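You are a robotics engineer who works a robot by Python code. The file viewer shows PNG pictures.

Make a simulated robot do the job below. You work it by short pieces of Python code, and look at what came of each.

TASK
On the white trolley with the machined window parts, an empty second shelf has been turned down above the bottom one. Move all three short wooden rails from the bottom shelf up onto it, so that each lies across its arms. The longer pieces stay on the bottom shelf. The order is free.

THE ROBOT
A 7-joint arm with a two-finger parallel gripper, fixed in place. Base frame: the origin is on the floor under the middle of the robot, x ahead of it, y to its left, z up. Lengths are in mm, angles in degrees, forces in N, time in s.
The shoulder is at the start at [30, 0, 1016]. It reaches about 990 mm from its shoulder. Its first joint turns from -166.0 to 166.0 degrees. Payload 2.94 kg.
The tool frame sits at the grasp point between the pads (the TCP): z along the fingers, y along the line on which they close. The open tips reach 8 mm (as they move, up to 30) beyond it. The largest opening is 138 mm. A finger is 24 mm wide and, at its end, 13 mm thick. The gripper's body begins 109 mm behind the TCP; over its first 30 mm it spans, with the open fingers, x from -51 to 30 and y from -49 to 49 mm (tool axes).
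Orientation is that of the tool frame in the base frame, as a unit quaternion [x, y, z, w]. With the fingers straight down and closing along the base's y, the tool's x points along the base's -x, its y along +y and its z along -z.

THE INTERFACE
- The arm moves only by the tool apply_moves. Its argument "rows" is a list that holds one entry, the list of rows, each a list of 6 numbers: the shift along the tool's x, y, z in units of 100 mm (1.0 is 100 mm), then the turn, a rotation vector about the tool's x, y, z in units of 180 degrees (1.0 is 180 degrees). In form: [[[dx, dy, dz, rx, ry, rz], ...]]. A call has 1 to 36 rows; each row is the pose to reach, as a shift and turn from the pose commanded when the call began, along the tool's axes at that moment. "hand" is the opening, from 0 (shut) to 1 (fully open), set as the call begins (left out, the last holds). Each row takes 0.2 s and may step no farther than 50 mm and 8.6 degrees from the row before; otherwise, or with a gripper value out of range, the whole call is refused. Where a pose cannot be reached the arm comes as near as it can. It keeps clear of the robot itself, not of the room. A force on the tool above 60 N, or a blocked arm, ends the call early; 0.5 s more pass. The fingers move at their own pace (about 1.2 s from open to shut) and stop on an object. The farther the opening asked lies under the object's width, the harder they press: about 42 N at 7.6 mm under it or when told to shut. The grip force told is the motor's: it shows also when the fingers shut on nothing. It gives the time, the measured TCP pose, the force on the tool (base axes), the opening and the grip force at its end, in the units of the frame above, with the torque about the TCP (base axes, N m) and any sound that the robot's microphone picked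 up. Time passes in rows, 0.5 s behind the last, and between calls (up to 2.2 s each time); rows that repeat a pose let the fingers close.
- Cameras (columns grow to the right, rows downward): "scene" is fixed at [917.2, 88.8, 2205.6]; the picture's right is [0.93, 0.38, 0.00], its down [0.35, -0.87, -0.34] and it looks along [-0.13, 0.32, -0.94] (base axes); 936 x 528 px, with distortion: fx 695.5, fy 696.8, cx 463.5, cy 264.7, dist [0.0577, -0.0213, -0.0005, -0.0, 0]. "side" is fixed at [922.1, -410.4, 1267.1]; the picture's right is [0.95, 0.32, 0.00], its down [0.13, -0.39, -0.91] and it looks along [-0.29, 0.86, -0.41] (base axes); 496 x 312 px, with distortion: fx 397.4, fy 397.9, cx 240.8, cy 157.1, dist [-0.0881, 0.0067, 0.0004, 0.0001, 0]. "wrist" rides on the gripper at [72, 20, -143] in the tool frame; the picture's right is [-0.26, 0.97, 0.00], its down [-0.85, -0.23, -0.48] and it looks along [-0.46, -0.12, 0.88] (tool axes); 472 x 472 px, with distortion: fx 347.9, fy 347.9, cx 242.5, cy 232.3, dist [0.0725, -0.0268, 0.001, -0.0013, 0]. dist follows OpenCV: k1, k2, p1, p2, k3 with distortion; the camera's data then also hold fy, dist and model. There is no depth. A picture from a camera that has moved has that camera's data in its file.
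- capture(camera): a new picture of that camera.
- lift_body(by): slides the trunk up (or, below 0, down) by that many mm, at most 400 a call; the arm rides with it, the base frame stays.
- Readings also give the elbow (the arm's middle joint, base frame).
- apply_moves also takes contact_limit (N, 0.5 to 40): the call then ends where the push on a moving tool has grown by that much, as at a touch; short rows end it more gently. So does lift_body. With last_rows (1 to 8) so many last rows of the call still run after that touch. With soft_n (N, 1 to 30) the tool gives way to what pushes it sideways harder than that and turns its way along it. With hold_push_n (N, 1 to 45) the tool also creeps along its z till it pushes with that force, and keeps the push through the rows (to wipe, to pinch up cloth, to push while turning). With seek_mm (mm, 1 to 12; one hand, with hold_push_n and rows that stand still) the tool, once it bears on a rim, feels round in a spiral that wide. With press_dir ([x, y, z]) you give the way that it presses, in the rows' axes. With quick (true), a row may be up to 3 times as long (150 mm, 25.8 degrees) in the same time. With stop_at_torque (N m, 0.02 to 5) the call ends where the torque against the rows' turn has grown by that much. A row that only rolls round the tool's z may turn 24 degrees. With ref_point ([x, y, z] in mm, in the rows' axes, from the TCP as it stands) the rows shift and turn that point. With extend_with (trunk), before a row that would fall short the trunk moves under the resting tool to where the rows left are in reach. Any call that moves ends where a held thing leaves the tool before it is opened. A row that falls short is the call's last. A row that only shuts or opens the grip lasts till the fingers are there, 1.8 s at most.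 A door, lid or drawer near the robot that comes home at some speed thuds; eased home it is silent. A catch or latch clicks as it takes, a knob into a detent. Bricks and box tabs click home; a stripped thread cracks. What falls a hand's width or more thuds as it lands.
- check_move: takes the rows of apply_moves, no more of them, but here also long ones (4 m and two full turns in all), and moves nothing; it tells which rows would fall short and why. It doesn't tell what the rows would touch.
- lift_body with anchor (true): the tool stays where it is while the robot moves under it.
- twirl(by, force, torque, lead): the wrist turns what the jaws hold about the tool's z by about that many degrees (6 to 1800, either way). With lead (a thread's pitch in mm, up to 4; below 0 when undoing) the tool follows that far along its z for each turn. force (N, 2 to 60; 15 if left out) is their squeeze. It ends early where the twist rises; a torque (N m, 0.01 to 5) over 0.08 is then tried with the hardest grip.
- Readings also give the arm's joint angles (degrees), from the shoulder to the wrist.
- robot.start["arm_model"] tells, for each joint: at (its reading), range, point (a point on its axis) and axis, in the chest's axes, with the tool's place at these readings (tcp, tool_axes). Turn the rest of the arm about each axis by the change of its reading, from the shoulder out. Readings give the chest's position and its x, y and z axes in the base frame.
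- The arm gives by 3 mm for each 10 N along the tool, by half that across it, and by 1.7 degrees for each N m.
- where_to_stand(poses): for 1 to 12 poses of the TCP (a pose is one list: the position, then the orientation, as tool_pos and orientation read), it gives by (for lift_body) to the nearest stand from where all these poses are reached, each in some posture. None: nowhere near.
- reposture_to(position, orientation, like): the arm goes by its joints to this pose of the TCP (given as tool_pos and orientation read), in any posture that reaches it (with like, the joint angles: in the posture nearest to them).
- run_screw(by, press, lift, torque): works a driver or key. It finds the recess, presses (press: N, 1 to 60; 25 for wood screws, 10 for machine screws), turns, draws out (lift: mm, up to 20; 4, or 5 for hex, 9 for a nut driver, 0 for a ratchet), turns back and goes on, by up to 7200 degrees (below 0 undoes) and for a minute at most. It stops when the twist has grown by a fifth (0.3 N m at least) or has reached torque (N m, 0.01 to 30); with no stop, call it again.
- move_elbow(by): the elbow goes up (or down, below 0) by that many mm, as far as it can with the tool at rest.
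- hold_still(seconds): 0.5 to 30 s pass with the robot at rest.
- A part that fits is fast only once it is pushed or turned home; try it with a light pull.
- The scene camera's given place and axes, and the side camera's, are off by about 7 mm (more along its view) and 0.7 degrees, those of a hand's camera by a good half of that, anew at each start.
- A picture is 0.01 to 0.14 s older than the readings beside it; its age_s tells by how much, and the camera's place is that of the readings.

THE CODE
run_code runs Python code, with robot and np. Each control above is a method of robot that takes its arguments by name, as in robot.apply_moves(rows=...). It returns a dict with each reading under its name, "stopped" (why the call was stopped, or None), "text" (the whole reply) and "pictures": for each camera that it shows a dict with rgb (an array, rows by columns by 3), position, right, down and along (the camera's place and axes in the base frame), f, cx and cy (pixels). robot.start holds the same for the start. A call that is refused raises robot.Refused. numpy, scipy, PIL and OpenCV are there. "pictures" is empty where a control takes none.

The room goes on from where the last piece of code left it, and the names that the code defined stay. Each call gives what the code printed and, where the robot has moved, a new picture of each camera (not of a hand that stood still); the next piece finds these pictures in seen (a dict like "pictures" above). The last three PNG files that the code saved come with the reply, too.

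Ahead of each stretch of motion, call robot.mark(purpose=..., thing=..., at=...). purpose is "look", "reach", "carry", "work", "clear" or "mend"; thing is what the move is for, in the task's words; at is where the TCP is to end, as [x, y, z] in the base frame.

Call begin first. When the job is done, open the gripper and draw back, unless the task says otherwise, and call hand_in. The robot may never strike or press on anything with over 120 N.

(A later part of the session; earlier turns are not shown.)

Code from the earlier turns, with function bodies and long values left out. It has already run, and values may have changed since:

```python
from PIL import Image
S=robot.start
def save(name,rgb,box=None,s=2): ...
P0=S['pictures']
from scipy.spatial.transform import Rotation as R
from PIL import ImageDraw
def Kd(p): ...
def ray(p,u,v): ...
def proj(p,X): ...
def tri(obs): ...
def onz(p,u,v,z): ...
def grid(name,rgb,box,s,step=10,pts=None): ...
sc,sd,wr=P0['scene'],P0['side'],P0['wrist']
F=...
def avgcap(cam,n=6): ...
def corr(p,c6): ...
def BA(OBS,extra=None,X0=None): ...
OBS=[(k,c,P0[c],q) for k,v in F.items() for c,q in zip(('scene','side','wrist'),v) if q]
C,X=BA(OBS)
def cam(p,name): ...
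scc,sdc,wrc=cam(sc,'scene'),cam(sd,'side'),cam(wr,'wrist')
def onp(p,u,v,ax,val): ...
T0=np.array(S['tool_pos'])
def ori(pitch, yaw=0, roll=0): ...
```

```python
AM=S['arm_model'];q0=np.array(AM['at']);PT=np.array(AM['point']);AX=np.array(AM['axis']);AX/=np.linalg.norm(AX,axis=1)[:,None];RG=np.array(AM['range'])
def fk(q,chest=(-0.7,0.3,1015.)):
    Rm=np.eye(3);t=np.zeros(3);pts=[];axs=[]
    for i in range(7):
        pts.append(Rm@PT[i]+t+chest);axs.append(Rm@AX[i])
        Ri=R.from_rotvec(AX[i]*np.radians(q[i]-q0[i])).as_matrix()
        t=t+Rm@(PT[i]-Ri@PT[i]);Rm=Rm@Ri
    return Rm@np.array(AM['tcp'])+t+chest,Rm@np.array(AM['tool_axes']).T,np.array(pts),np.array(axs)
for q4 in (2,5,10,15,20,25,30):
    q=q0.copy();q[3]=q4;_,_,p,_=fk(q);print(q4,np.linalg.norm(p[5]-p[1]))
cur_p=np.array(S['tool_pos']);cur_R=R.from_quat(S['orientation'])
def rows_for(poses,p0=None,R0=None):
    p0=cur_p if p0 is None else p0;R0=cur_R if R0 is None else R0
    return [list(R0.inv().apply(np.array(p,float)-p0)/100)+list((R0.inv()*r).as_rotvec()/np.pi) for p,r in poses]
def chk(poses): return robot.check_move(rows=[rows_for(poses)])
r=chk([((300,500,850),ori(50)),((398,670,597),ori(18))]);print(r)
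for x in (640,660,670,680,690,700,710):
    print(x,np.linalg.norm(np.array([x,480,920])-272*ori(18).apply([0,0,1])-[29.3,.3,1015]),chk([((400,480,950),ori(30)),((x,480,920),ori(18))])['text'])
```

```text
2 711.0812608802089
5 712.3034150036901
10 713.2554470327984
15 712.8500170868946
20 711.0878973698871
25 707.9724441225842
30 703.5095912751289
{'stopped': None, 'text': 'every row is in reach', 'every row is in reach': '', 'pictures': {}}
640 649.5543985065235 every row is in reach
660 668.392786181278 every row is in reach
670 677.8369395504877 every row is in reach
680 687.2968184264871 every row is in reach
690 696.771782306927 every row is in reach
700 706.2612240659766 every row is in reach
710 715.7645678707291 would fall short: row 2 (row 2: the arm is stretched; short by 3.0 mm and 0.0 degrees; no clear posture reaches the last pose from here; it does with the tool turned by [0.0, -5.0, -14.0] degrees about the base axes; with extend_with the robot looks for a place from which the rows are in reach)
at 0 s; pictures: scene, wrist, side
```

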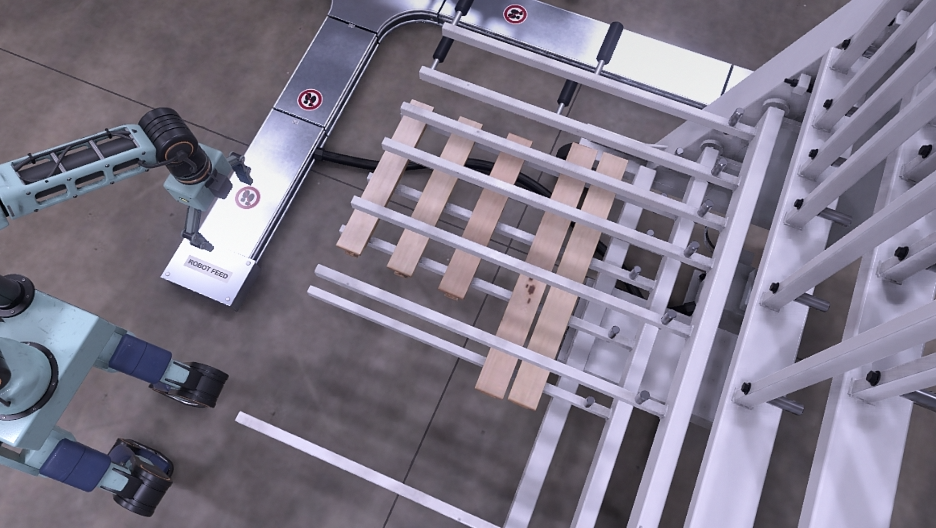

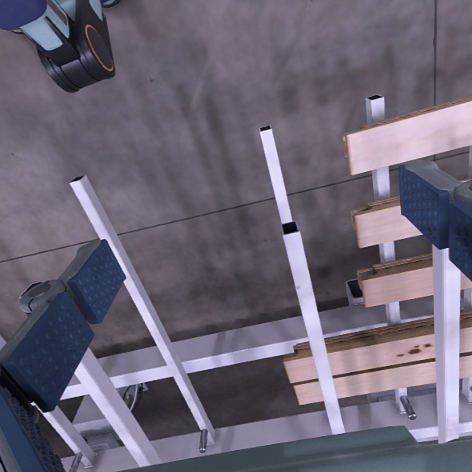

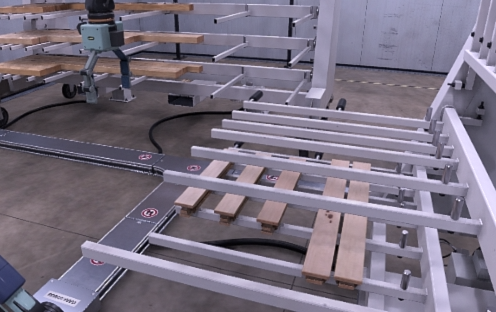

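```python
from scipy.spatial.transform import Slerp
from scipy.ndimage import gaussian_filter1d
YS=[99.5,443,622,787,892,1002,1141]
ENV={}
for i,y in enumerate(YS):
    ENV['U%d'%i]=(np.array([409.5,y-10,745]),np.array([1200,y+10,775.3]))
    ENV['L%d'%i]=(np.array([337.5,y-10,519.5]),np.array([1130,y+10,549.5]))
RAIL={'r1':(np.array([365,558,549.5]),np.array([431.5,1017,599])),'r2':(np.array([505,556,549.5]),np.array([571.6,1018,599])),'r3':(np.array([645,552.5,549.5]),np.array([712,1021,599])),'long':(np.array([810,365,549.5]),np.array([967,1062,599]))}
def boxpts(lo,hi,d=8):
    g=[np.linspace(a,b,max(2,int(abs(b-a)/d)+1)) for a,b in zip(lo,hi)]
    P=np.array(np.meshgrid(*g)).reshape(3,-1).T
    m=np.zeros(len(P),bool)
    for i in range(3): m|=(P[:,i]==lo[i])|(P[:,i]==hi[i])
    return P[m]
def cyl(r,z0,z1,d=8):
    a=np.linspace(0,2*np.pi,24,endpoint=False)
    return np.array([[r*np.cos(t),r*np.sin(t),z] for z in np.linspace(z0,z1,int(abs(z1-z0)/d)+2) for t in a])
CAMBOX=[(30,-5,-180),(98,45,-130)]
def hand(w):
    h=w/2;lat=h-18.7;ext=np.sqrt(69**2-lat**2)-47
    parts={'body':boxpts((-30,-49,-172),(30,49,-109)),'box':boxpts((-51,-18,-165),(-30,18,-112)),'cam':boxpts(*CAMBOX),'neck':np.r_[cyl(33,-205,-172),cyl(39,-272,-205)]}
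    f=[];pr=[]
    for s in (1,-1):
        f+=[boxpts((-12,h,-27+ext),(12,h+13,8+ext),5)*[1,s,1],boxpts((-13,h,-74+ext),(13,h+25,-20+ext),5)*[1,s,1]]
        for t in np.linspace(0.15,1,7):
            pr.append(np.array([[a,s*(h-lat*t+b),(-67+ext)*(1-t)-114*t] for a in (-12,12) for b in (0,25)]))
    parts['fing']=np.vstack(f);parts['prox']=np.vstack(pr)
    return parts
def bdist(P,b):
    d=np.maximum(b[0]-P,P-b[1]);return float((np.linalg.norm(np.maximum(d,0),axis=1)+np.minimum(d.max(1),0)).min())
def ik(p,r,q,chest,it=30):
    q=np.array(q,float)
    for _ in range(it):
        t,M,pts,ax=fk(q,chest)
        e=np.r_[(np.array(p)-t)/300,(r*R.from_matrix(M).inv()).as_rotvec()]
        if np.linalg.norm(e)<1e-4: break
        J=np.r_[np.cross(ax,t-pts).T/300,ax.T]
        q+=np.degrees(J.T@np.linalg.solve(J@J.T+1e-4*np.eye(6),e))*.7
    return q
def armpts(q,chest):
    t,M,p,ax=fk(q,chest)
    def along(P,o,z):
        z=z/np.linalg.norm(z);return R.align_vectors([z],[[0,0,1]])[0].apply(P)+o
    return {'wrist':along(cyl(37,-44,44),p[5],ax[5]),'fore':along(cyl(50,-350,-40,15),p[5],ax[4]),'upper':along(cyl(60,0,400,20),p[1],p[3]-p[1])},p
def clear(path,w,q,chest,held=None,skip=(),thr=40):
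    H=hand(w);out={}
    if held is not None: H['held']=held
    env={k:v for k,v in {**ENV,**RAIL}.items() if k not in skip}
    dmax=0;qs=[]
    for i,(p,r) in enumerate(path):
        q=ik(p,r,q,chest);A,jp=armpts(q,chest);qs.append(q);dmax=max(dmax,np.linalg.norm(jp[5]-jp[1]))
        W={k:r.apply(v)+p for k,v in H.items()};W.update(A)
        for k,P in W.items():
            for e,b in env.items():
                d=bdist(P,b)
                if d<thr and d<out.get((k,e),(1e9,))[0]: out[(k,e)]=(round(d,1),i)
    print('rows',len(path),'max wrist dist',round(dmax),'q end',q.round(0),'elbow',jp[3].round(0));print('  qmin',np.min(qs,0).round(0),'qmax',np.max(qs,0).round(0))
    print('  ',sorted([(v,k) for k,v in out.items()])[:12])
    return q
def plan(wps,v=40,w=7,rnd=15,acc=3,dec=4):
    # wps: list of (pos,Rot); rounded polyline, eased ends
    P=np.array([a for a,_ in wps],float);Rs=R.concatenate([b for _,b in wps])
    seg=[max(np.linalg.norm(P[i+1]-P[i]),np.degrees((Rs[i].inv()*Rs[i+1]).magnitude())*v/w,1e-3) for i in range(len(P)-1)]
    s=np.r_[0,np.cumsum(seg)];n=int(s[-1])+2;ss=np.linspace(0,s[-1],n)
    D=np.c_[np.array([np.interp(ss,s,P[:,i]) for i in range(3)]).T,(Rs[-1].inv()*Slerp(s,Rs)(ss)).as_rotvec()]
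    if rnd and len(P)>2:
        k=min(int(4*rnd)+1,n-1);E=np.r_[2*D[0]-D[k:0:-1],D,2*D[-1]-D[-2:-k-2:-1]]
        D=gaussian_filter1d(E,rnd,axis=0)[k:k+n]
    N=1
    while True:
        i=np.arange(N)+.5;vel=np.minimum(1,np.minimum(i/acc,(N-i)/dec))
        if vel.sum()*v>=s[-1]: break
        N+=1
    t=np.cumsum(vel)/vel.sum()*s[-1]
    O=np.array([np.interp(t,ss,D[:,i]) for i in range(6)]).T
    out=[(o[:3],Rs[-1]*R.from_rotvec(o[3:])) for o in O];out[-1]=(P[-1],Rs[-1])
    return out
chest=np.array([-0.7,0.3,785.])
pA=plan([(cur_p-[0,0,230],cur_R),((305,560,690),ori(38,-18)),((330,640,650),ori(14))],v=40,w=7.5)
q=clear(pA,110,q0,chest)
pB=plan([pA[-1],((395,655,635),ori(13)),((398.3,660,620),ori(15)),((398.3,666,597),ori(17))],v=25,rnd=6)
q=clear(pB,96,q,chest)
held=ori(17).inv().apply(boxpts(*RAIL['r1'],15)-[398.3,666,597])
pC=plan([pB[-1],((398,666,615),ori(17)),((320,660,625),ori(17)),((320,540,860),ori(17)),((680,486,850),ori(17)),((680,486,823),ori(17))],v=35,rnd=12)
q=clear(pC,66,q,chest,held,skip=('r1',))
print(onz(scc,215,390,80),onz(scc,165,355,350),onz(scc,97,316,500))
```

```text
rows 20 max wrist dist 560 q end [-33.  49.  23. 105. 130.  44.   9.] elbow [268. 172. 996.]
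  qmin [-56.  19.   3.  88.  -0.  35.   9.] qmax [-30.  49.  24. 106. 130.  72.  71.]
   [((10.6, 12), ('body', 'U1')), ((26.8, 14), ('neck', 'U1')), ((27.4, 15), ('cam', 'U1')), ((30.4, 10), ('box', 'U1')), ((34.6, 19), ('fing', 'r1')), ((37.5, 15), ('wrist', 'U1'))]
rows 8 max wrist dist 559 q end [-33.  60.  21.  88. 117.  39.  20.] elbow [297. 190. 936.]
  qmin [-33.  50.  21.  88. 117.  39.  10.] qmax [-31.  60.  23. 104. 129.  44.  20.]
   [((5.1, 7), ('body', 'r1')), ((8.1, 7), ('box', 'r1')), ((9.3, 7), ('prox', 'r1')), ((14.7, 7), ('fing', 'r1')), ((16.3, 7), ('fore', 'U1')), ((17.2, 4), ('wrist', 'U1')), ((21.9, 3), ('neck', 'U1')), ((33.5, 2), ('cam', 'U1')), ((33.7, 7), ('fing', 'r2')), ((38.3, 7), ('prox', 'r2'))]
rows 25 max wrist dist 700 q end [-16.  64.  12.  34.  64.  67.  89.] elbow [352.  98. 914.]
  qmin [-36.  15.  11.  33.  64.  37.  10.] qmax [-13.  64.  29. 116. 131.  67.  91.]
   [((0.2, 24), ('held', 'U1')), ((0.2, 24), ('held', 'U2')), ((0.2, 24), ('held', 'U3')), ((5.1, 0), ('held', 'L2')), ((5.1, 0), ('held', 'L3')), ((5.1, 0), ('held', 'L4')), ((5.1, 0), ('held', 'L5')), ((9.8, 1), ('wrist', 'U1')), ((15.5, 0), ('fore', 'U1')), ((22.5, 1), ('neck', 'U1')), ((32.3, 7), ('fing', 'U2')), ((35.0, 14), ('held', 'U4'))]
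[ 62.7 143.3  80. ] [  0.7 167.4 350. ] [-133.5  182.7  500. ]
at 0 s; pictures: none, as the robot has not moved
```

```python
LOG=[]
def show(r):
    global last,qn,chest
    last=r;qn=np.array(r['joint angles']);chest=np.array(r['chest position'])
    Rm=R.from_quat(r['orientation']);z=Rm.apply([0,0,1]);y=Rm.apply([0,1,0])
    print('stopped:',r['stopped']);print(r['text'])
    print('pitch %.1f yaw %.1f roll %.1f'%(-np.degrees(np.arcsin(z[2])),np.degrees(np.arctan2(z[0],z[1])),np.degrees(np.arcsin(y[2]))))
def go(path,width=None,**kw):
    global cur_p,cur_R
    if width is not None: kw['hand']=width/138.4
    r=robot.apply_moves(rows=[rows_for(path)],**kw);LOG.append(r)
    if r['stopped']: cur_p=np.array(r['tool_pos']);cur_R=R.from_quat(r['orientation'])
    else: cur_p=np.array(path[-1][0],float);cur_R=path[-1][1]
    show(r);return r
pA=plan([(cur_p-[0,0,230],cur_R),((290,575,680),ori(30,-14)),((330,640,648),ori(12))],v=40,w=7.5)
q=clear(pA,120,q0,chest)
robot.mark(purpose='reach',thing='first short wooden rail',at=[398,666,598])
r=robot.lift_body(by=-230);show(r);cur_p=np.array(r['tool_pos']);cur_R=R.from_quat(r['orientation'])
pA=plan([(cur_p,cur_R),((290,575,680),ori(30,-14)),((330,640,648),ori(12))],v=40,w=7.5)
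c=chk(pA)['text'];print(c)
if not r['stopped'] and c=='every row is in reach': go(pA,96)
```

```text
rows 20 max wrist dist 557 q end [-33.  51.  23. 105. 130.  47.   8.] elbow [272. 175. 989.]
  qmin [-56.  19.   3.  88.  -0.  37.   8.] qmax [-30.  51.  23. 108. 130.  72.  66.]
   [((20.6, 12), ('body', 'U1')), ((33.9, 19), ('fing', 'r1')), ((36.3, 16), ('cam', 'U1')), ((38.5, 10), ('box', 'U1'))]
stopped: None
clock: 3.3
tool_pos: [280.3, 424.4, 767.3]
orientation: [0.0, 1.0, 0.001, 0.0]
ft_force: [1.0, 0.8, -0.3]
torque: [0.0, 0.01, 0.02]
gripper_width: 138.4
gripper_force: 0.0
joint angles: [-56.7, 18.9, 3.5, 89.1, -1.2, 71.9, 60.3]
elbow: [111.0, 125.7, 1113.3]
trunk travel left (down, up): [-6.0, 447.0]
chest position: [1.3, -0.8, 785.4]
chest axes: [[1.0, 0.0, 0.0001], [0.0, 1.0, 0.0], [-0.0001, 0.0, 1.0]]
pitch 89.9 yaw 0.0 roll 0.1
every row is in reach
stopped: None
clock: 7.8
tool_pos: [331.0, 638.2, 647.8]
orientation: [0.551, 0.55, 0.445, -0.443]
ft_force: [0.4, -1.4, -0.6]
torque: [-0.03, -0.02, 0.04]
gripper_width: 95.8
gripper_force: 0.0
joint angles: [-33.1, 50.9, 22.8, 105.1, 130.2, 47.2, 7.6]
elbow: [273.4, 173.2, 991.5]
joints allow a turn about the tool's z of: [240.0, -240.0]
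trunk travel left (down, up): [-6.0, 447.0]
chest position: [1.3, -0.8, 785.7]
chest axes: [[1.0, 0.0, -0.0001], [0.0, 1.0, 0.0], [0.0001, 0.0, 1.0]]
pitch 12.2 yaw 0.2 roll 0.1
at 8 s; pictures: scene, wrist, side
```

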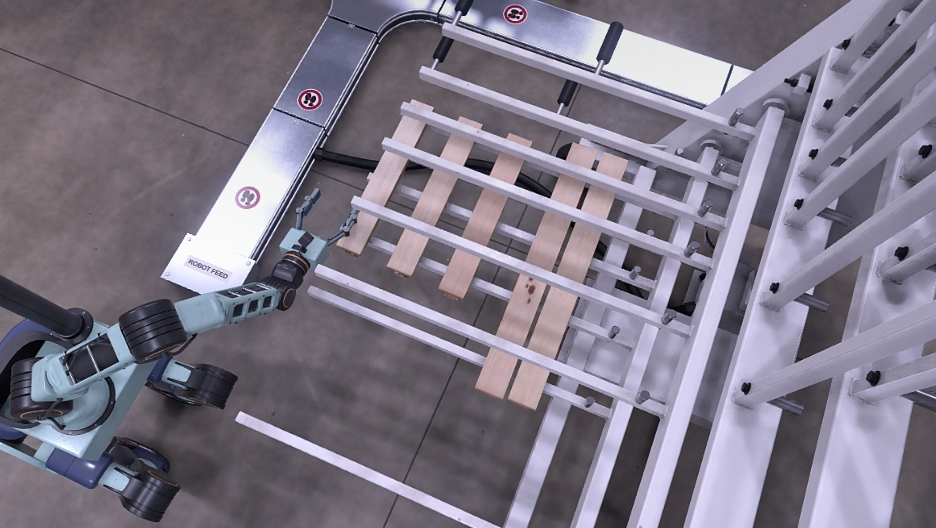

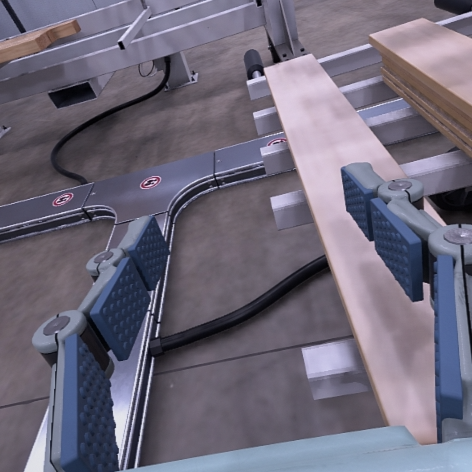

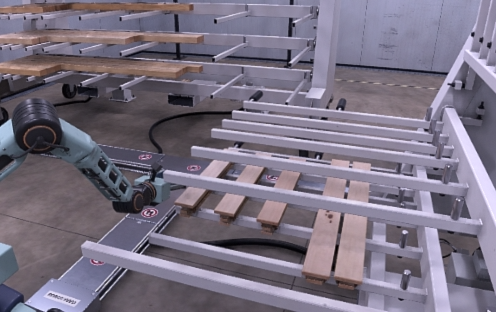

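```python
P1={k:dict(v) for k,v in seen.items()}
print({a:b for a,b in P1['wrist'].items() if a!='rgb'})
def edges(lo,hi):
    import itertools
    cs=np.array(list(itertools.product(*zip(lo,hi))),float)
    return [(cs[i],cs[j]) for i in range(8) for j in range(i) if bin(i^j).count('1')==1]
def overlay(name,p,cn,box,s,segs,col=(255,0,0)):
    pc=cam(p,cn);im=Image.fromarray(p['rgb']).crop(box);im=im.resize((int(im.width*s),int(im.height*s)),Image.BICUBIC);d=ImageDraw.Draw(im)
    for a,b in segs:
        L=np.linspace(a,b,40);dd=(L-pc['position']);dz=dd@pc['along'];L=L[(dz>20)&(dz/np.linalg.norm(dd,axis=1)>.68)]
        if len(L)<2: continue
        uv=(proj(pc,L)-box[:2]+.5)*s;d.line([tuple(x) for x in uv],fill=col)
    im.save(name)
segs=[e for b in {**ENV,**RAIL}.values() for e in edges(*b)]
overlay('a.png',P1['wrist'],'wrist',(200,0,472,472),3.3,segs)
Rm=R.from_quat(last['orientation']);tp=np.array(last['tool_pos'])
hs=[(Rm.apply(a)+tp,Rm.apply(b)+tp) for bx in [((-30,-49,-172),(30,49,-109)),((-51,-18,-165),(-30,18,-112)),CAMBOX] for a,b in edges(*bx)]
overlay('b.png',P1['side'],'side',(80,140,220,240),10,hs)
overlay('c.png',P1['scene'],'scene',(240,175,380,325),8,hs)
```

```text
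{'position': array([351.3, 515.1, 747.8]), 'right': array([ 0.97, -0.06, -0.25]), 'down': array([-0.23, -0.64, -0.73]), 'along': array([-0.12,  0.76, -0.63]), 'f': 347.9, 'cx': 242.5, 'cy': 232.3, 'fy': 347.9, 'dist': array([ 0.07, -0.03,  0.  , -0.  ,  0.  ]), 'model': 'radial', 'age_s': 0.02}
at 8 s; pictures: a.png, b.png, c.png
```

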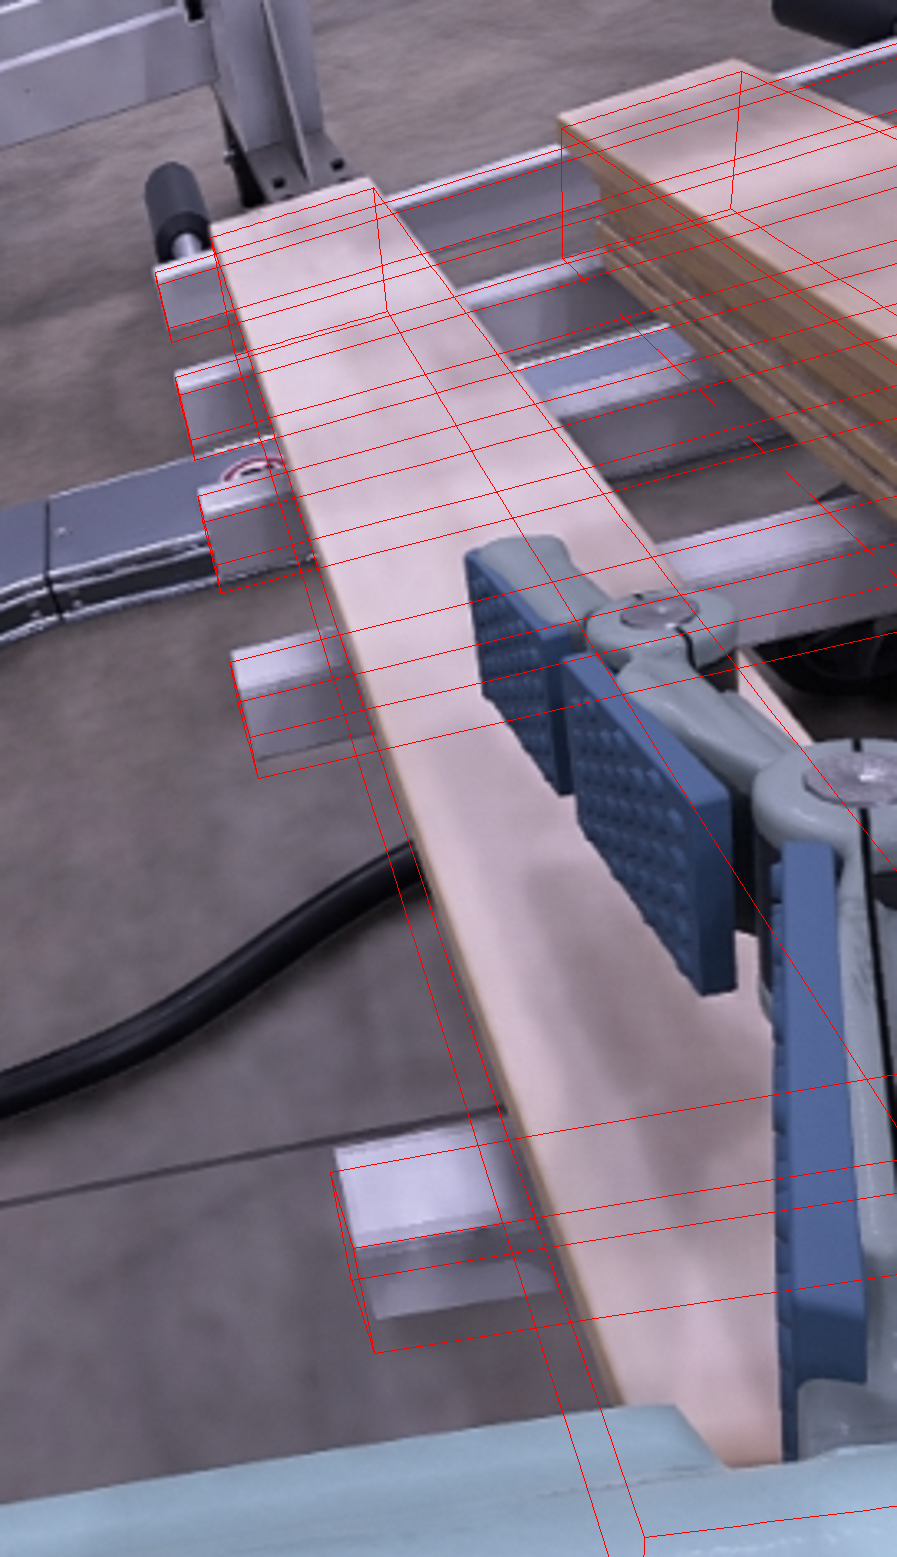

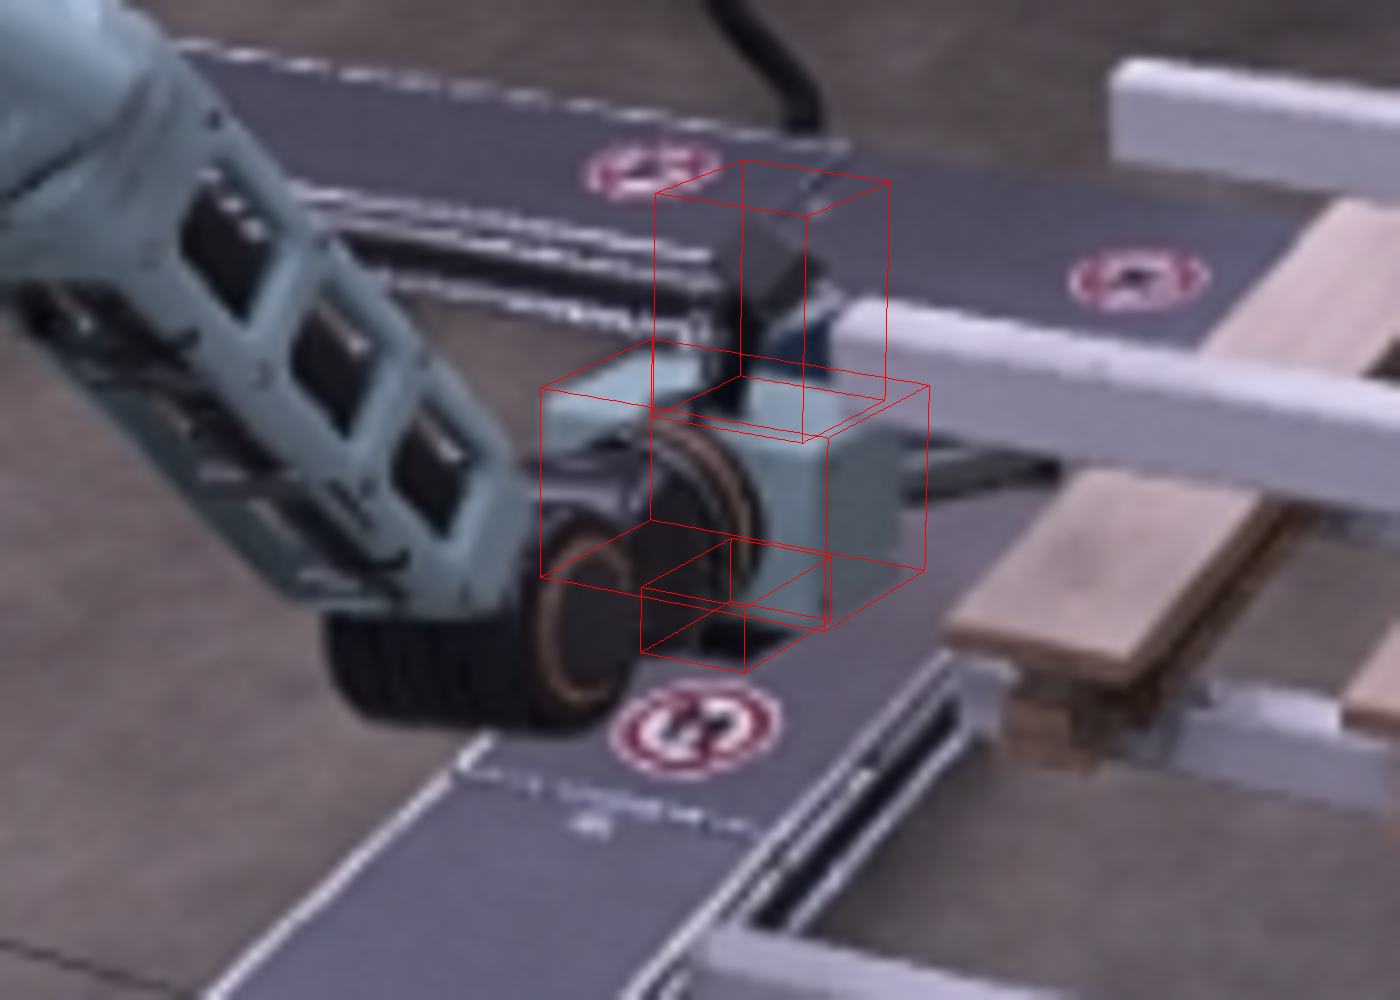

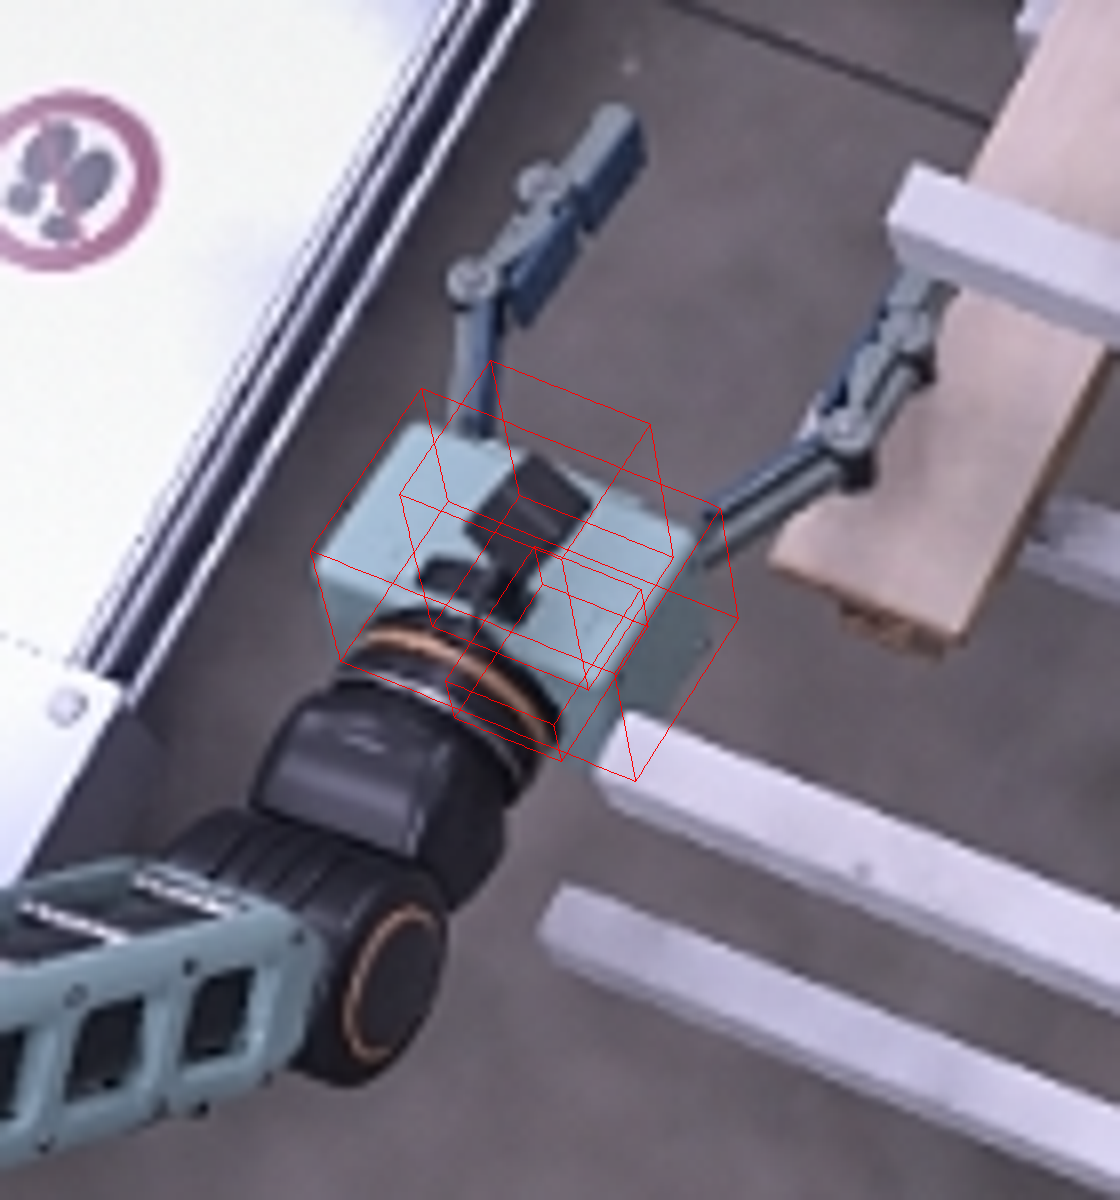

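```python
w1=P1['wrist']
OBS2=OBS+[(k,'wrist',w1,q) for k,q in dict(L2f=(300.7,347.4),L2n=(306.8,371.6),L3f=(269.5,197.1),L3n=(272.2,209.8),r1fl=(263.1,68),r1fr=(311.6,53.1),r2fl=(368.3,35.3),r2fr=(422.5,17.4)).items()]
C,X=BA(OBS2,X0=X)
print(C)
for k in X:
    if k[0] in 'LUrf': print(k,X[k].round(1),[ (o[1][:2],(proj(corr(o[2],C[o[1]]),X[k])[0]-o[3]).round(1).tolist()) for o in OBS2 if o[0]==k])
grid('a.png',w1['rgb'],(280,140,472,472),5)
grid('b.png',w1['rgb'],(20,200,190,472),5)
grid('c.png',w1['rgb'],(350,0,472,170),9)
```

```text
cost 25.85440664706664 314
{'scene': array([-2.95,  3.35, -6.02,  0.46, -0.34, -0.58]), 'side': array([ -3.01,  -2.57, -10.03,  -0.35,  -0.03,  -0.14]), 'wrist': array([-4.6 , -2.87, -1.45, -0.32,  0.12,  0.2 ])}
L1f [339.  454.6 549.2] [('sc', [0.2, -0.2]), ('si', [-0.2, -0.0]), ('wr', [-0.1, 0.0])]
L1n [339.2 434.9 549.6] [('sc', [0.1, 0.2]), ('si', [-0.5, 0.3]), ('wr', [0.3, -0.0])]
L2f [339.3 634.6 549.2] [('sc', [0.1, -0.1]), ('wr', [-0.3, -0.0]), ('wr', [-0.0, -0.1])]
L2n [339.8 618.3 549.7] [('sc', [0.7, -0.7]), ('wr', [1.6, 0.1]), ('wr', [-0.1, 0.4])]
L3f [339.4 799.7 549.4] [('sc', [-0.1, -0.1]), ('wr', [0.1, 0.0])]
L3n [339.4 780.2 548.6] [('sc', [-0.3, 0.6]), ('wr', [-0.0, -0.3])]
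U0n [410.8  90.1 776.4] [('sc', [-0.5, 0.1]), ('si', [0.5, -0.1])]
U1f [410.9 454.3 776.6] [('sc', [-0.1, -0.3]), ('si', [0.8, -0.1]), ('wr', [-0.2, -0.0])]
U1n [411.1 434.7 776.5] [('sc', [-0.1, 0.0]), ('si', [-0.3, 0.2]), ('wr', [0.2, 0.1])]
U2f [411.  634.1 776.5] [('sc', [-0.2, 0.0]), ('si', [0.3, -0.1])]
U2n [411.7 615.3 776.8] [('sc', [0.0, -0.0]), ('si', [-0.0, 0.1])]
U3f [410.9 799.1 776.8] [('sc', [-0.2, -0.1]), ('si', [0.4, 0.2])]
U3n [411.3 781.8 776.7] [('sc', [-0.1, -0.0]), ('si', [0.1, 0.0])]
U4f [411.5 904.1 776.7] [('sc', [-0.1, -0.0]), ('si', [0.1, 0.1])]
U4n [411.6 887.5 776.7] [('sc', [0.0, -0.0]), ('si', [-0.0, 0.0])]
U5n [411.5 997.7 776.8] [('sc', [-0.0, -0.1]), ('si', [0.0, 0.3])]
U6n [ 412.2 1137.6  776.6] [('sc', [-0.1, 0.0]), ('si', [0.1, -0.0])]
ft1 [292.7 493.4 989.4] [('sc', [0.5, 0.1]), ('si', [-0.4, 0.4]), ('wr', [-0.4, -0.7])]
ft2 [268.7 493.7 989.2] [('si', [-0.2, 0.4]), ('wr', [-0.6, -0.5])]
ft3 [292.6 353.8 989.4] [('sc', [0.9, -0.6]), ('wr', [0.2, -1.1])]
ft4 [268.8 354.1 989.2] [('wr', [0.3, -0.9])]
r1fl [ 367.9 1021.3  601. ] [('sc', [0.0, 0.0]), ('wr', [-0.0, 0.0])]
r1fr [ 433.8 1019.7  601.3] [('sc', [0.0, -0.0]), ('wr', [0.0, 0.1])]
r1l [367.2 560.8 600.9] [('sc', [0.1, -0.1]), ('si', [-0.1, 0.0]), ('wr', [-0.0, 0.0])]
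r1r [432.6 561.1 600.6] [('sc', [-0.0, 0.2]), ('si', [0.2, -0.3]), ('wr', [-0.0, -0.1])]
r2fl [ 507.8 1022.2  600.6] [('sc', [0.0, 0.1]), ('wr', [-0.0, -0.1])]
r2fr [ 574.4 1021.6  601.3] [('sc', [0.0, -0.0]), ('wr', [0.0, 0.1])]
r2l [507.6 558.  600.3] [('sc', [0.0, 0.2]), ('si', [-0.1, -0.3]), ('wr', [0.0, 0.0])]
r2r [573.7 558.3 600.7] [('sc', [-0.1, 0.0]), ('si', [0.3, -0.3]), ('wr', [-0.1, -0.1])]
r3fl [ 647.9 1025.4  600.9] [('sc', [0.0, -0.0])]
r3fr [ 714.8 1024.5  600.9] [('sc', [0.0, 0.0])]
r3l [647.5 554.7 600.7] [('sc', [0.2, 0.1]), ('si', [-0.3, -0.1]), ('wr', [0.0, 0.0])]
r3r [714.6 555.  601. ] [('sc', [0.3, 0.1]), ('si', [-0.2, -0.2]), ('wr', [-0.1, -0.1])]
at 8 s; pictures: a.png, b.png, c.png
```

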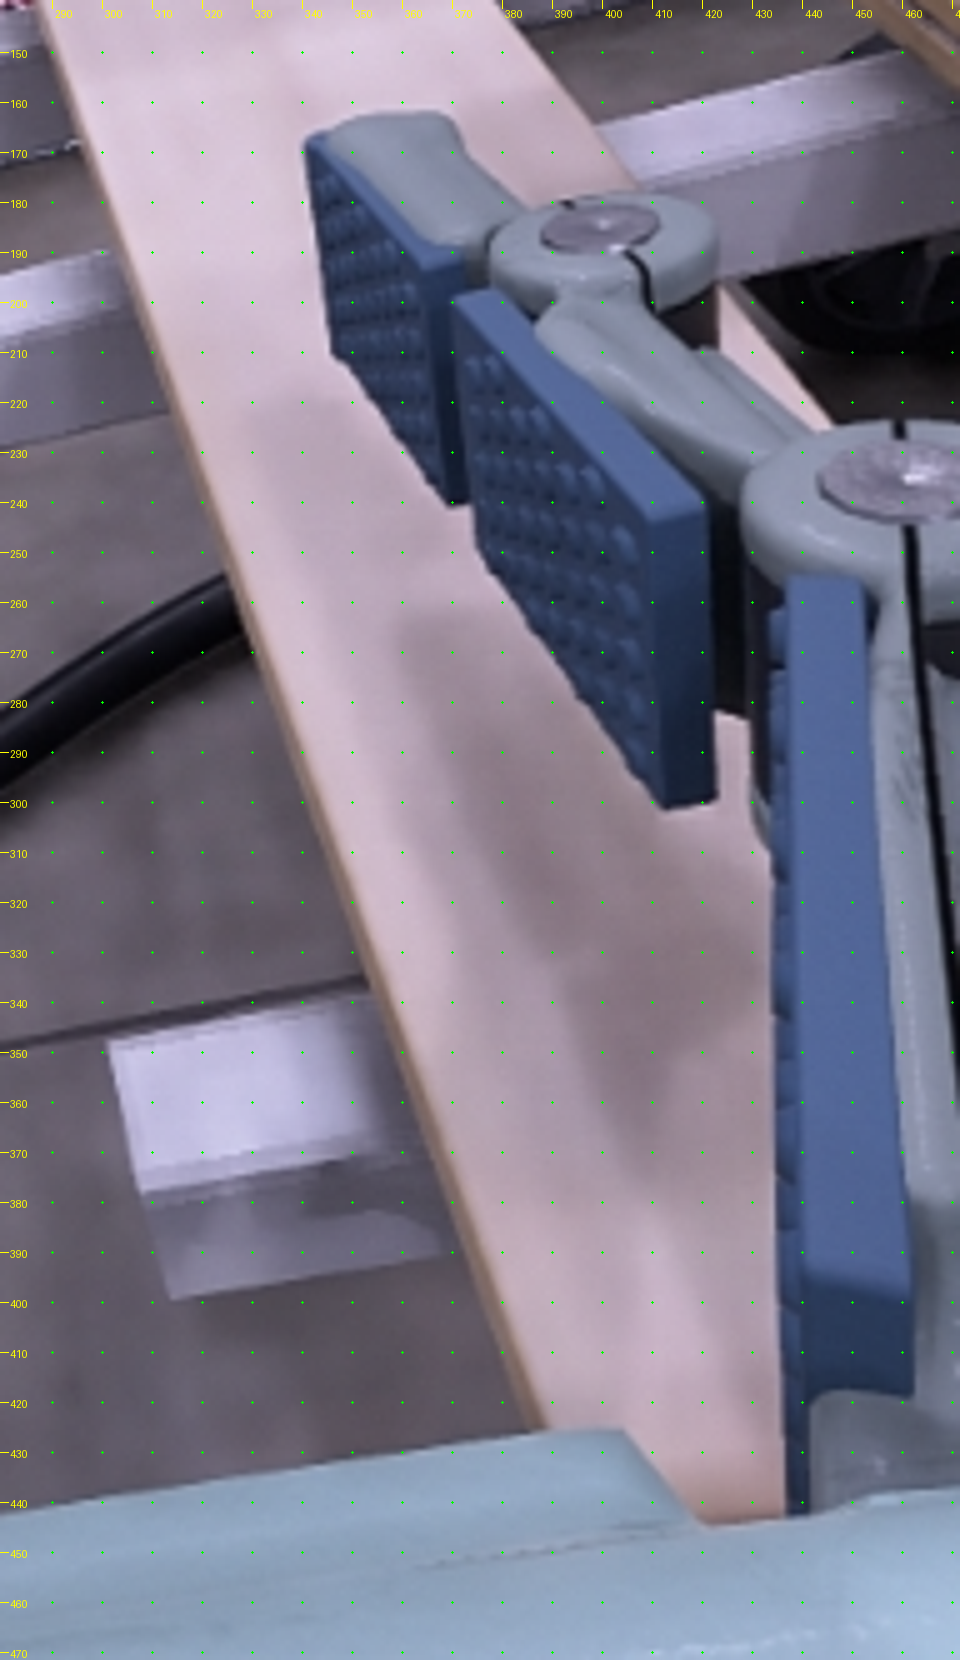

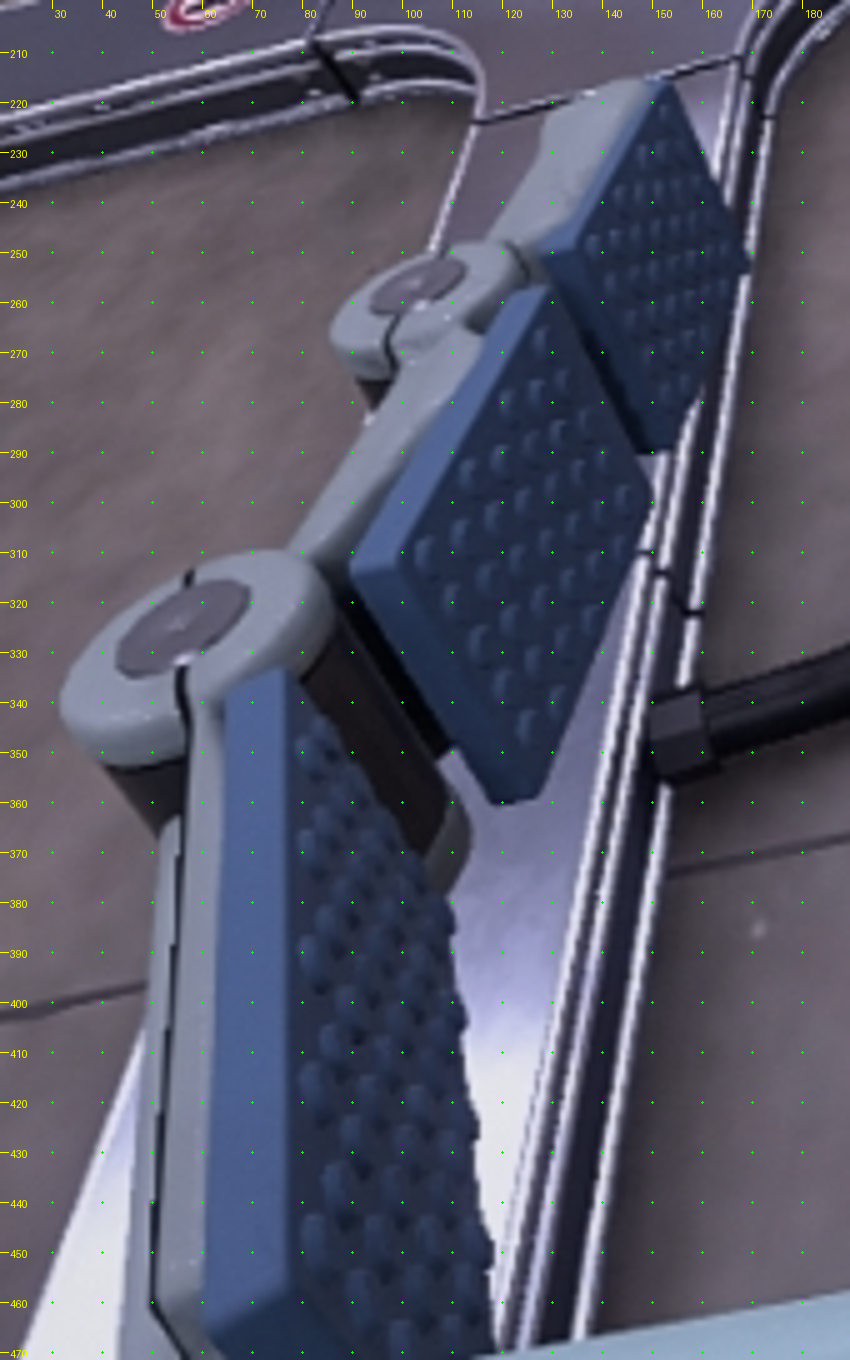

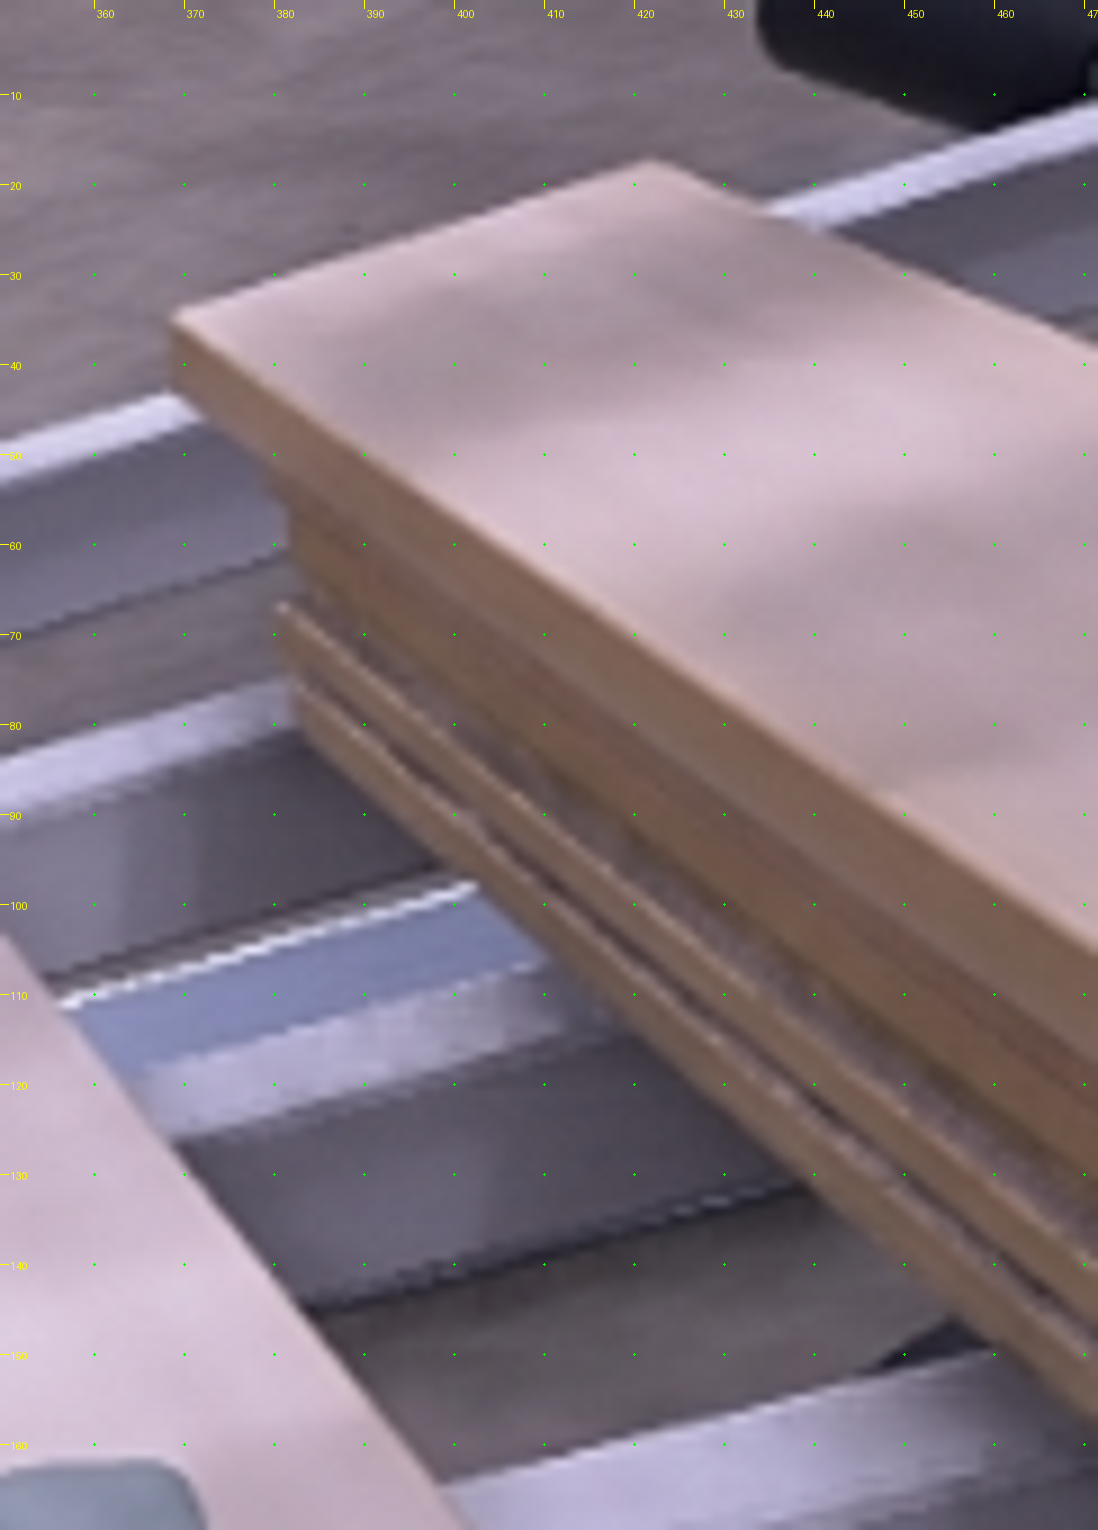

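```python
OBS2=OBS+[(k,'wrist',w1,q) for k,q in dict(L2f=(300.7,347.6),L2n=(307.5,378.5),L3f=(269.5,197.1),L3n=(272.2,209.8),r1fl=(263.1,68),r1fr=(311.6,53.1),r2fl=(368.3,34.5),r2fr=(422.3,17.2)).items()]
C,X=BA(OBS2,X0=X)
print(C)
for k in X:
    if k[0] in 'LUr': print(k,X[k].round(1),end='; ')
wc=cam(w1,'wrist');Rt=ori(12);tp=np.array([330.,640,648])
wt=dict(wc);wt['position']=Rt.inv().apply(wc['position']-tp)
for k in ('right','down','along'): wt[k]=Rt.inv().apply(wc[k])
w0=cam(wr,'wrist');R0=R.from_quat(S['orientation']);wt0=dict(w0);wt0['position']=R0.inv().apply(w0['position']-T0)
for k in ('right','down','along'): wt0[k]=R0.inv().apply(w0[k])
print('\n',wt['position'],wt0['position'],wt['along'],wt0['along'])
for n,(u,v,x) in dict(tipT=(153,216,12),tipB=(169.5,253,-12),dT=(134,247,12),mT0=(128.5,257,12),mT1=(99,313,12),mB1=(127,359,-12),pT0=(76.5,333,12),pT1=(77,457,12),kn=(55.5,325,15),kd=(103,256.5,15),RtipT=(340.5,167,12),RtipB=(345.5,210,-12),RmT1=(409,243,12),RmB1=(412,301.5,-12),RpT0=(437,255,12),RpT1=(440,395,12),Rkn=(461,235.5,15),Rkd=(399.5,185,15)).items(): print(n,onp(wt0,u,v,0,x))
```

```text
cost 20.86408476930194 314
{'scene': array([-3.11,  2.4 , -3.23,  0.43, -0.38, -0.63]), 'side': array([-2.79, -2.61, -8.  , -0.35, -0.08, -0.15]), 'wrist': array([-4.79, -3.24, -0.36, -0.35,  0.13,  0.16])}
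L1f [339.  454.1 550.2]; L1n [339.1 434.5 550.6]; L2f [339.1 634.1 550.7]; L2n [339.2 614.9 550.2]; L3f [339.2 798.3 550.5]; L3n [339.2 779.  549.7]; U0n [410.8  90.5 776.6]; U1f [410.5 454.  776.8]; U1n [410.8 434.4 776.7]; U2f [410.6 633.3 776.7]; U2n [411.2 614.6 777. ]; U3f [410.4 798.  777. ]; U3n [410.8 780.7 776.9]; U4f [410.8 902.7 776.9]; U4n [411.  886.2 776.9]; U5n [410.8 996.1 777. ]; U6n [ 411.4 1135.7  776.8]; r1fl [ 367.4 1019.5  601.2]; r1fr [ 432.9 1018.   601.5]; r1l [367.  560.1 601.5]; r1r [432.2 560.4 601.2]; r2fl [ 506.7 1020.6  601.6]; r2fr [ 572.9 1020.5  601.7]; r2l [507.  557.4 600.8]; r2r [573.  557.8 601.3]; r3fl [ 646.7 1023.9  601.4]; r3fr [ 713.4 1023.1  601.4]; r3l [646.7 554.2 601.3]; r3r [713.6 554.6 601.5]; 
 [  75.81   17.47 -141.68] [  75.67   16.17 -140.88] [-0.47 -0.12  0.88] [-0.46 -0.12  0.88]
tipT [ 12.  -47.8  19.6]
tipB [-12.  -48.5  21.3]
dT [ 12.  -49.5 -10.2]
mT0 [ 12.  -49.6 -18.2]
mT1 [ 12.  -49.5 -51.9]
mB1 [-12.  -50.9 -49.9]
pT0 [ 12.  -53.9 -59.5]
pT1 [ 12.  -35.7 -98.5]
kn [ 15.  -60.4 -57.1]
kd [ 15.  -59.5 -18.1]
RtipT [12.  48.1 21.2]
RtipB [-12.   47.8  22.3]
RmT1 [ 12.   50.  -51.5]
RmB1 [-12.   50.3 -50.1]
RpT0 [ 12.   53.9 -59.6]
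RpT1 [ 12.   35.7 -98.7]
Rkn [ 15.   61.1 -57.3]
Rkd [ 15.   60.1 -18.7]
at 8 s; pictures: none, as the robot has not moved
```

```python
YS=[100.5,444.3,624.3,789,894.5,1005,1145]
for i,y in enumerate(YS):
    ENV['U%d'%i]=(np.array([410.5,y-10,746.5]),np.array([1200,y+10,776.8]))
    ENV['L%d'%i]=(np.array([339,y-10,520.5]),np.array([1130,y+10,550.8]))
RAIL={'r1':(np.array([367,560,550.8]),np.array([433,1019,601.3])),'r2':(np.array([507,557.5,550.8]),np.array([573,1020.5,601.3])),'r3':(np.array([646.7,554.4,550.8]),np.array([713.5,1023.5,601.3])),'long':(np.array([812,366,550.8]),np.array([969,1064,601.3]))}
CAMBOX=[(30,0,-175),(92,40,-133)]
G1=np.array([399.8,668,595.]);RG15=ori(15)
pB=plan([(cur_p,cur_R),((396,660,634),ori(11.5)),((399.8,665,618),ori(13)),(G1,RG15)],v=25,rnd=5,acc=2,dec=4)
q=clear(pB,96,qn,chest)
r=go(pB)
if not r['stopped'] and np.linalg.norm(r['ft_force'])<4:
    r=go([(cur_p,cur_R)],0)
```

```text
rows 8 max wrist dist 561 q end [-34.  62.  21.  87. 118.  41.  18.] elbow [302. 193. 928.]
  qmin [-34.  51.  21.  87. 118.  41.   8.] qmax [-32.  62.  23. 104. 130.  47.  18.]
   [((3.1, 7), ('body', 'r1')), ((3.2, 7), ('prox', 'r1')), ((7.9, 7), ('box', 'r1')), ((14.2, 4), ('fing', 'r1')), ((22.5, 5), ('fore', 'U1')), ((24.8, 3), ('wrist', 'U1')), ((28.4, 3), ('neck', 'U1')), ((34.2, 7), ('fing', 'r2')), ((38.4, 7), ('fing', 'L2')), ((38.6, 7), ('prox', 'r2')), ((39.5, 1), ('cam', 'U1'))]
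stopped: None
clock: 9.6
tool_pos: [400.3, 668.7, 592.5]
orientation: [0.561, 0.561, 0.43, -0.431]
ft_force: [-0.4, -0.5, -0.2]
torque: [-0.01, 0.0, 0.03]
gripper_width: 95.8
gripper_force: 0.0
joint angles: [-33.1, 62.3, 21.1, 86.6, 117.1, 41.2, 18.9]
elbow: [304.7, 189.9, 921.2]
joints allow a turn about the tool's z of: [240.0, -240.0]
trunk travel left (down, up): [-6.0, 447.0]
chest position: [1.3, -0.8, 785.6]
chest axes: [[1.0, 0.0, -0.0001], [0.0, 1.0, -0.0001], [0.0001, 0.0001, 1.0]]
pitch 15.0 yaw -0.1 roll -0.1
stopped: None
clock: 10.9
tool_pos: [400.1, 668.7, 592.8]
orientation: [0.561, 0.561, 0.43, -0.43]
ft_force: [-0.2, -0.2, 0.5]
mean force: [-0.01, -0.11, 0.02]
torque: [-0.07, 0.11, 0.0]
gripper_width: 65.5
gripper_force: 41.6
joint angles: [-33.1, 62.3, 21.0, 86.7, 117.1, 41.2, 18.9]
elbow: [304.7, 189.9, 921.2]
joints allow a turn about the tool's z of: [240.0, -240.0]
trunk travel left (down, up): [-6.0, 447.0]
chest position: [1.3, -0.8, 785.6]
chest axes: [[1.0, 0.0, 0.0], [0.0, 1.0, 0.0], [0.0, 0.0, 1.0]]
pitch 15.1 yaw 0.0 roll 0.0
at 11 s; pictures: scene, wrist, side
```

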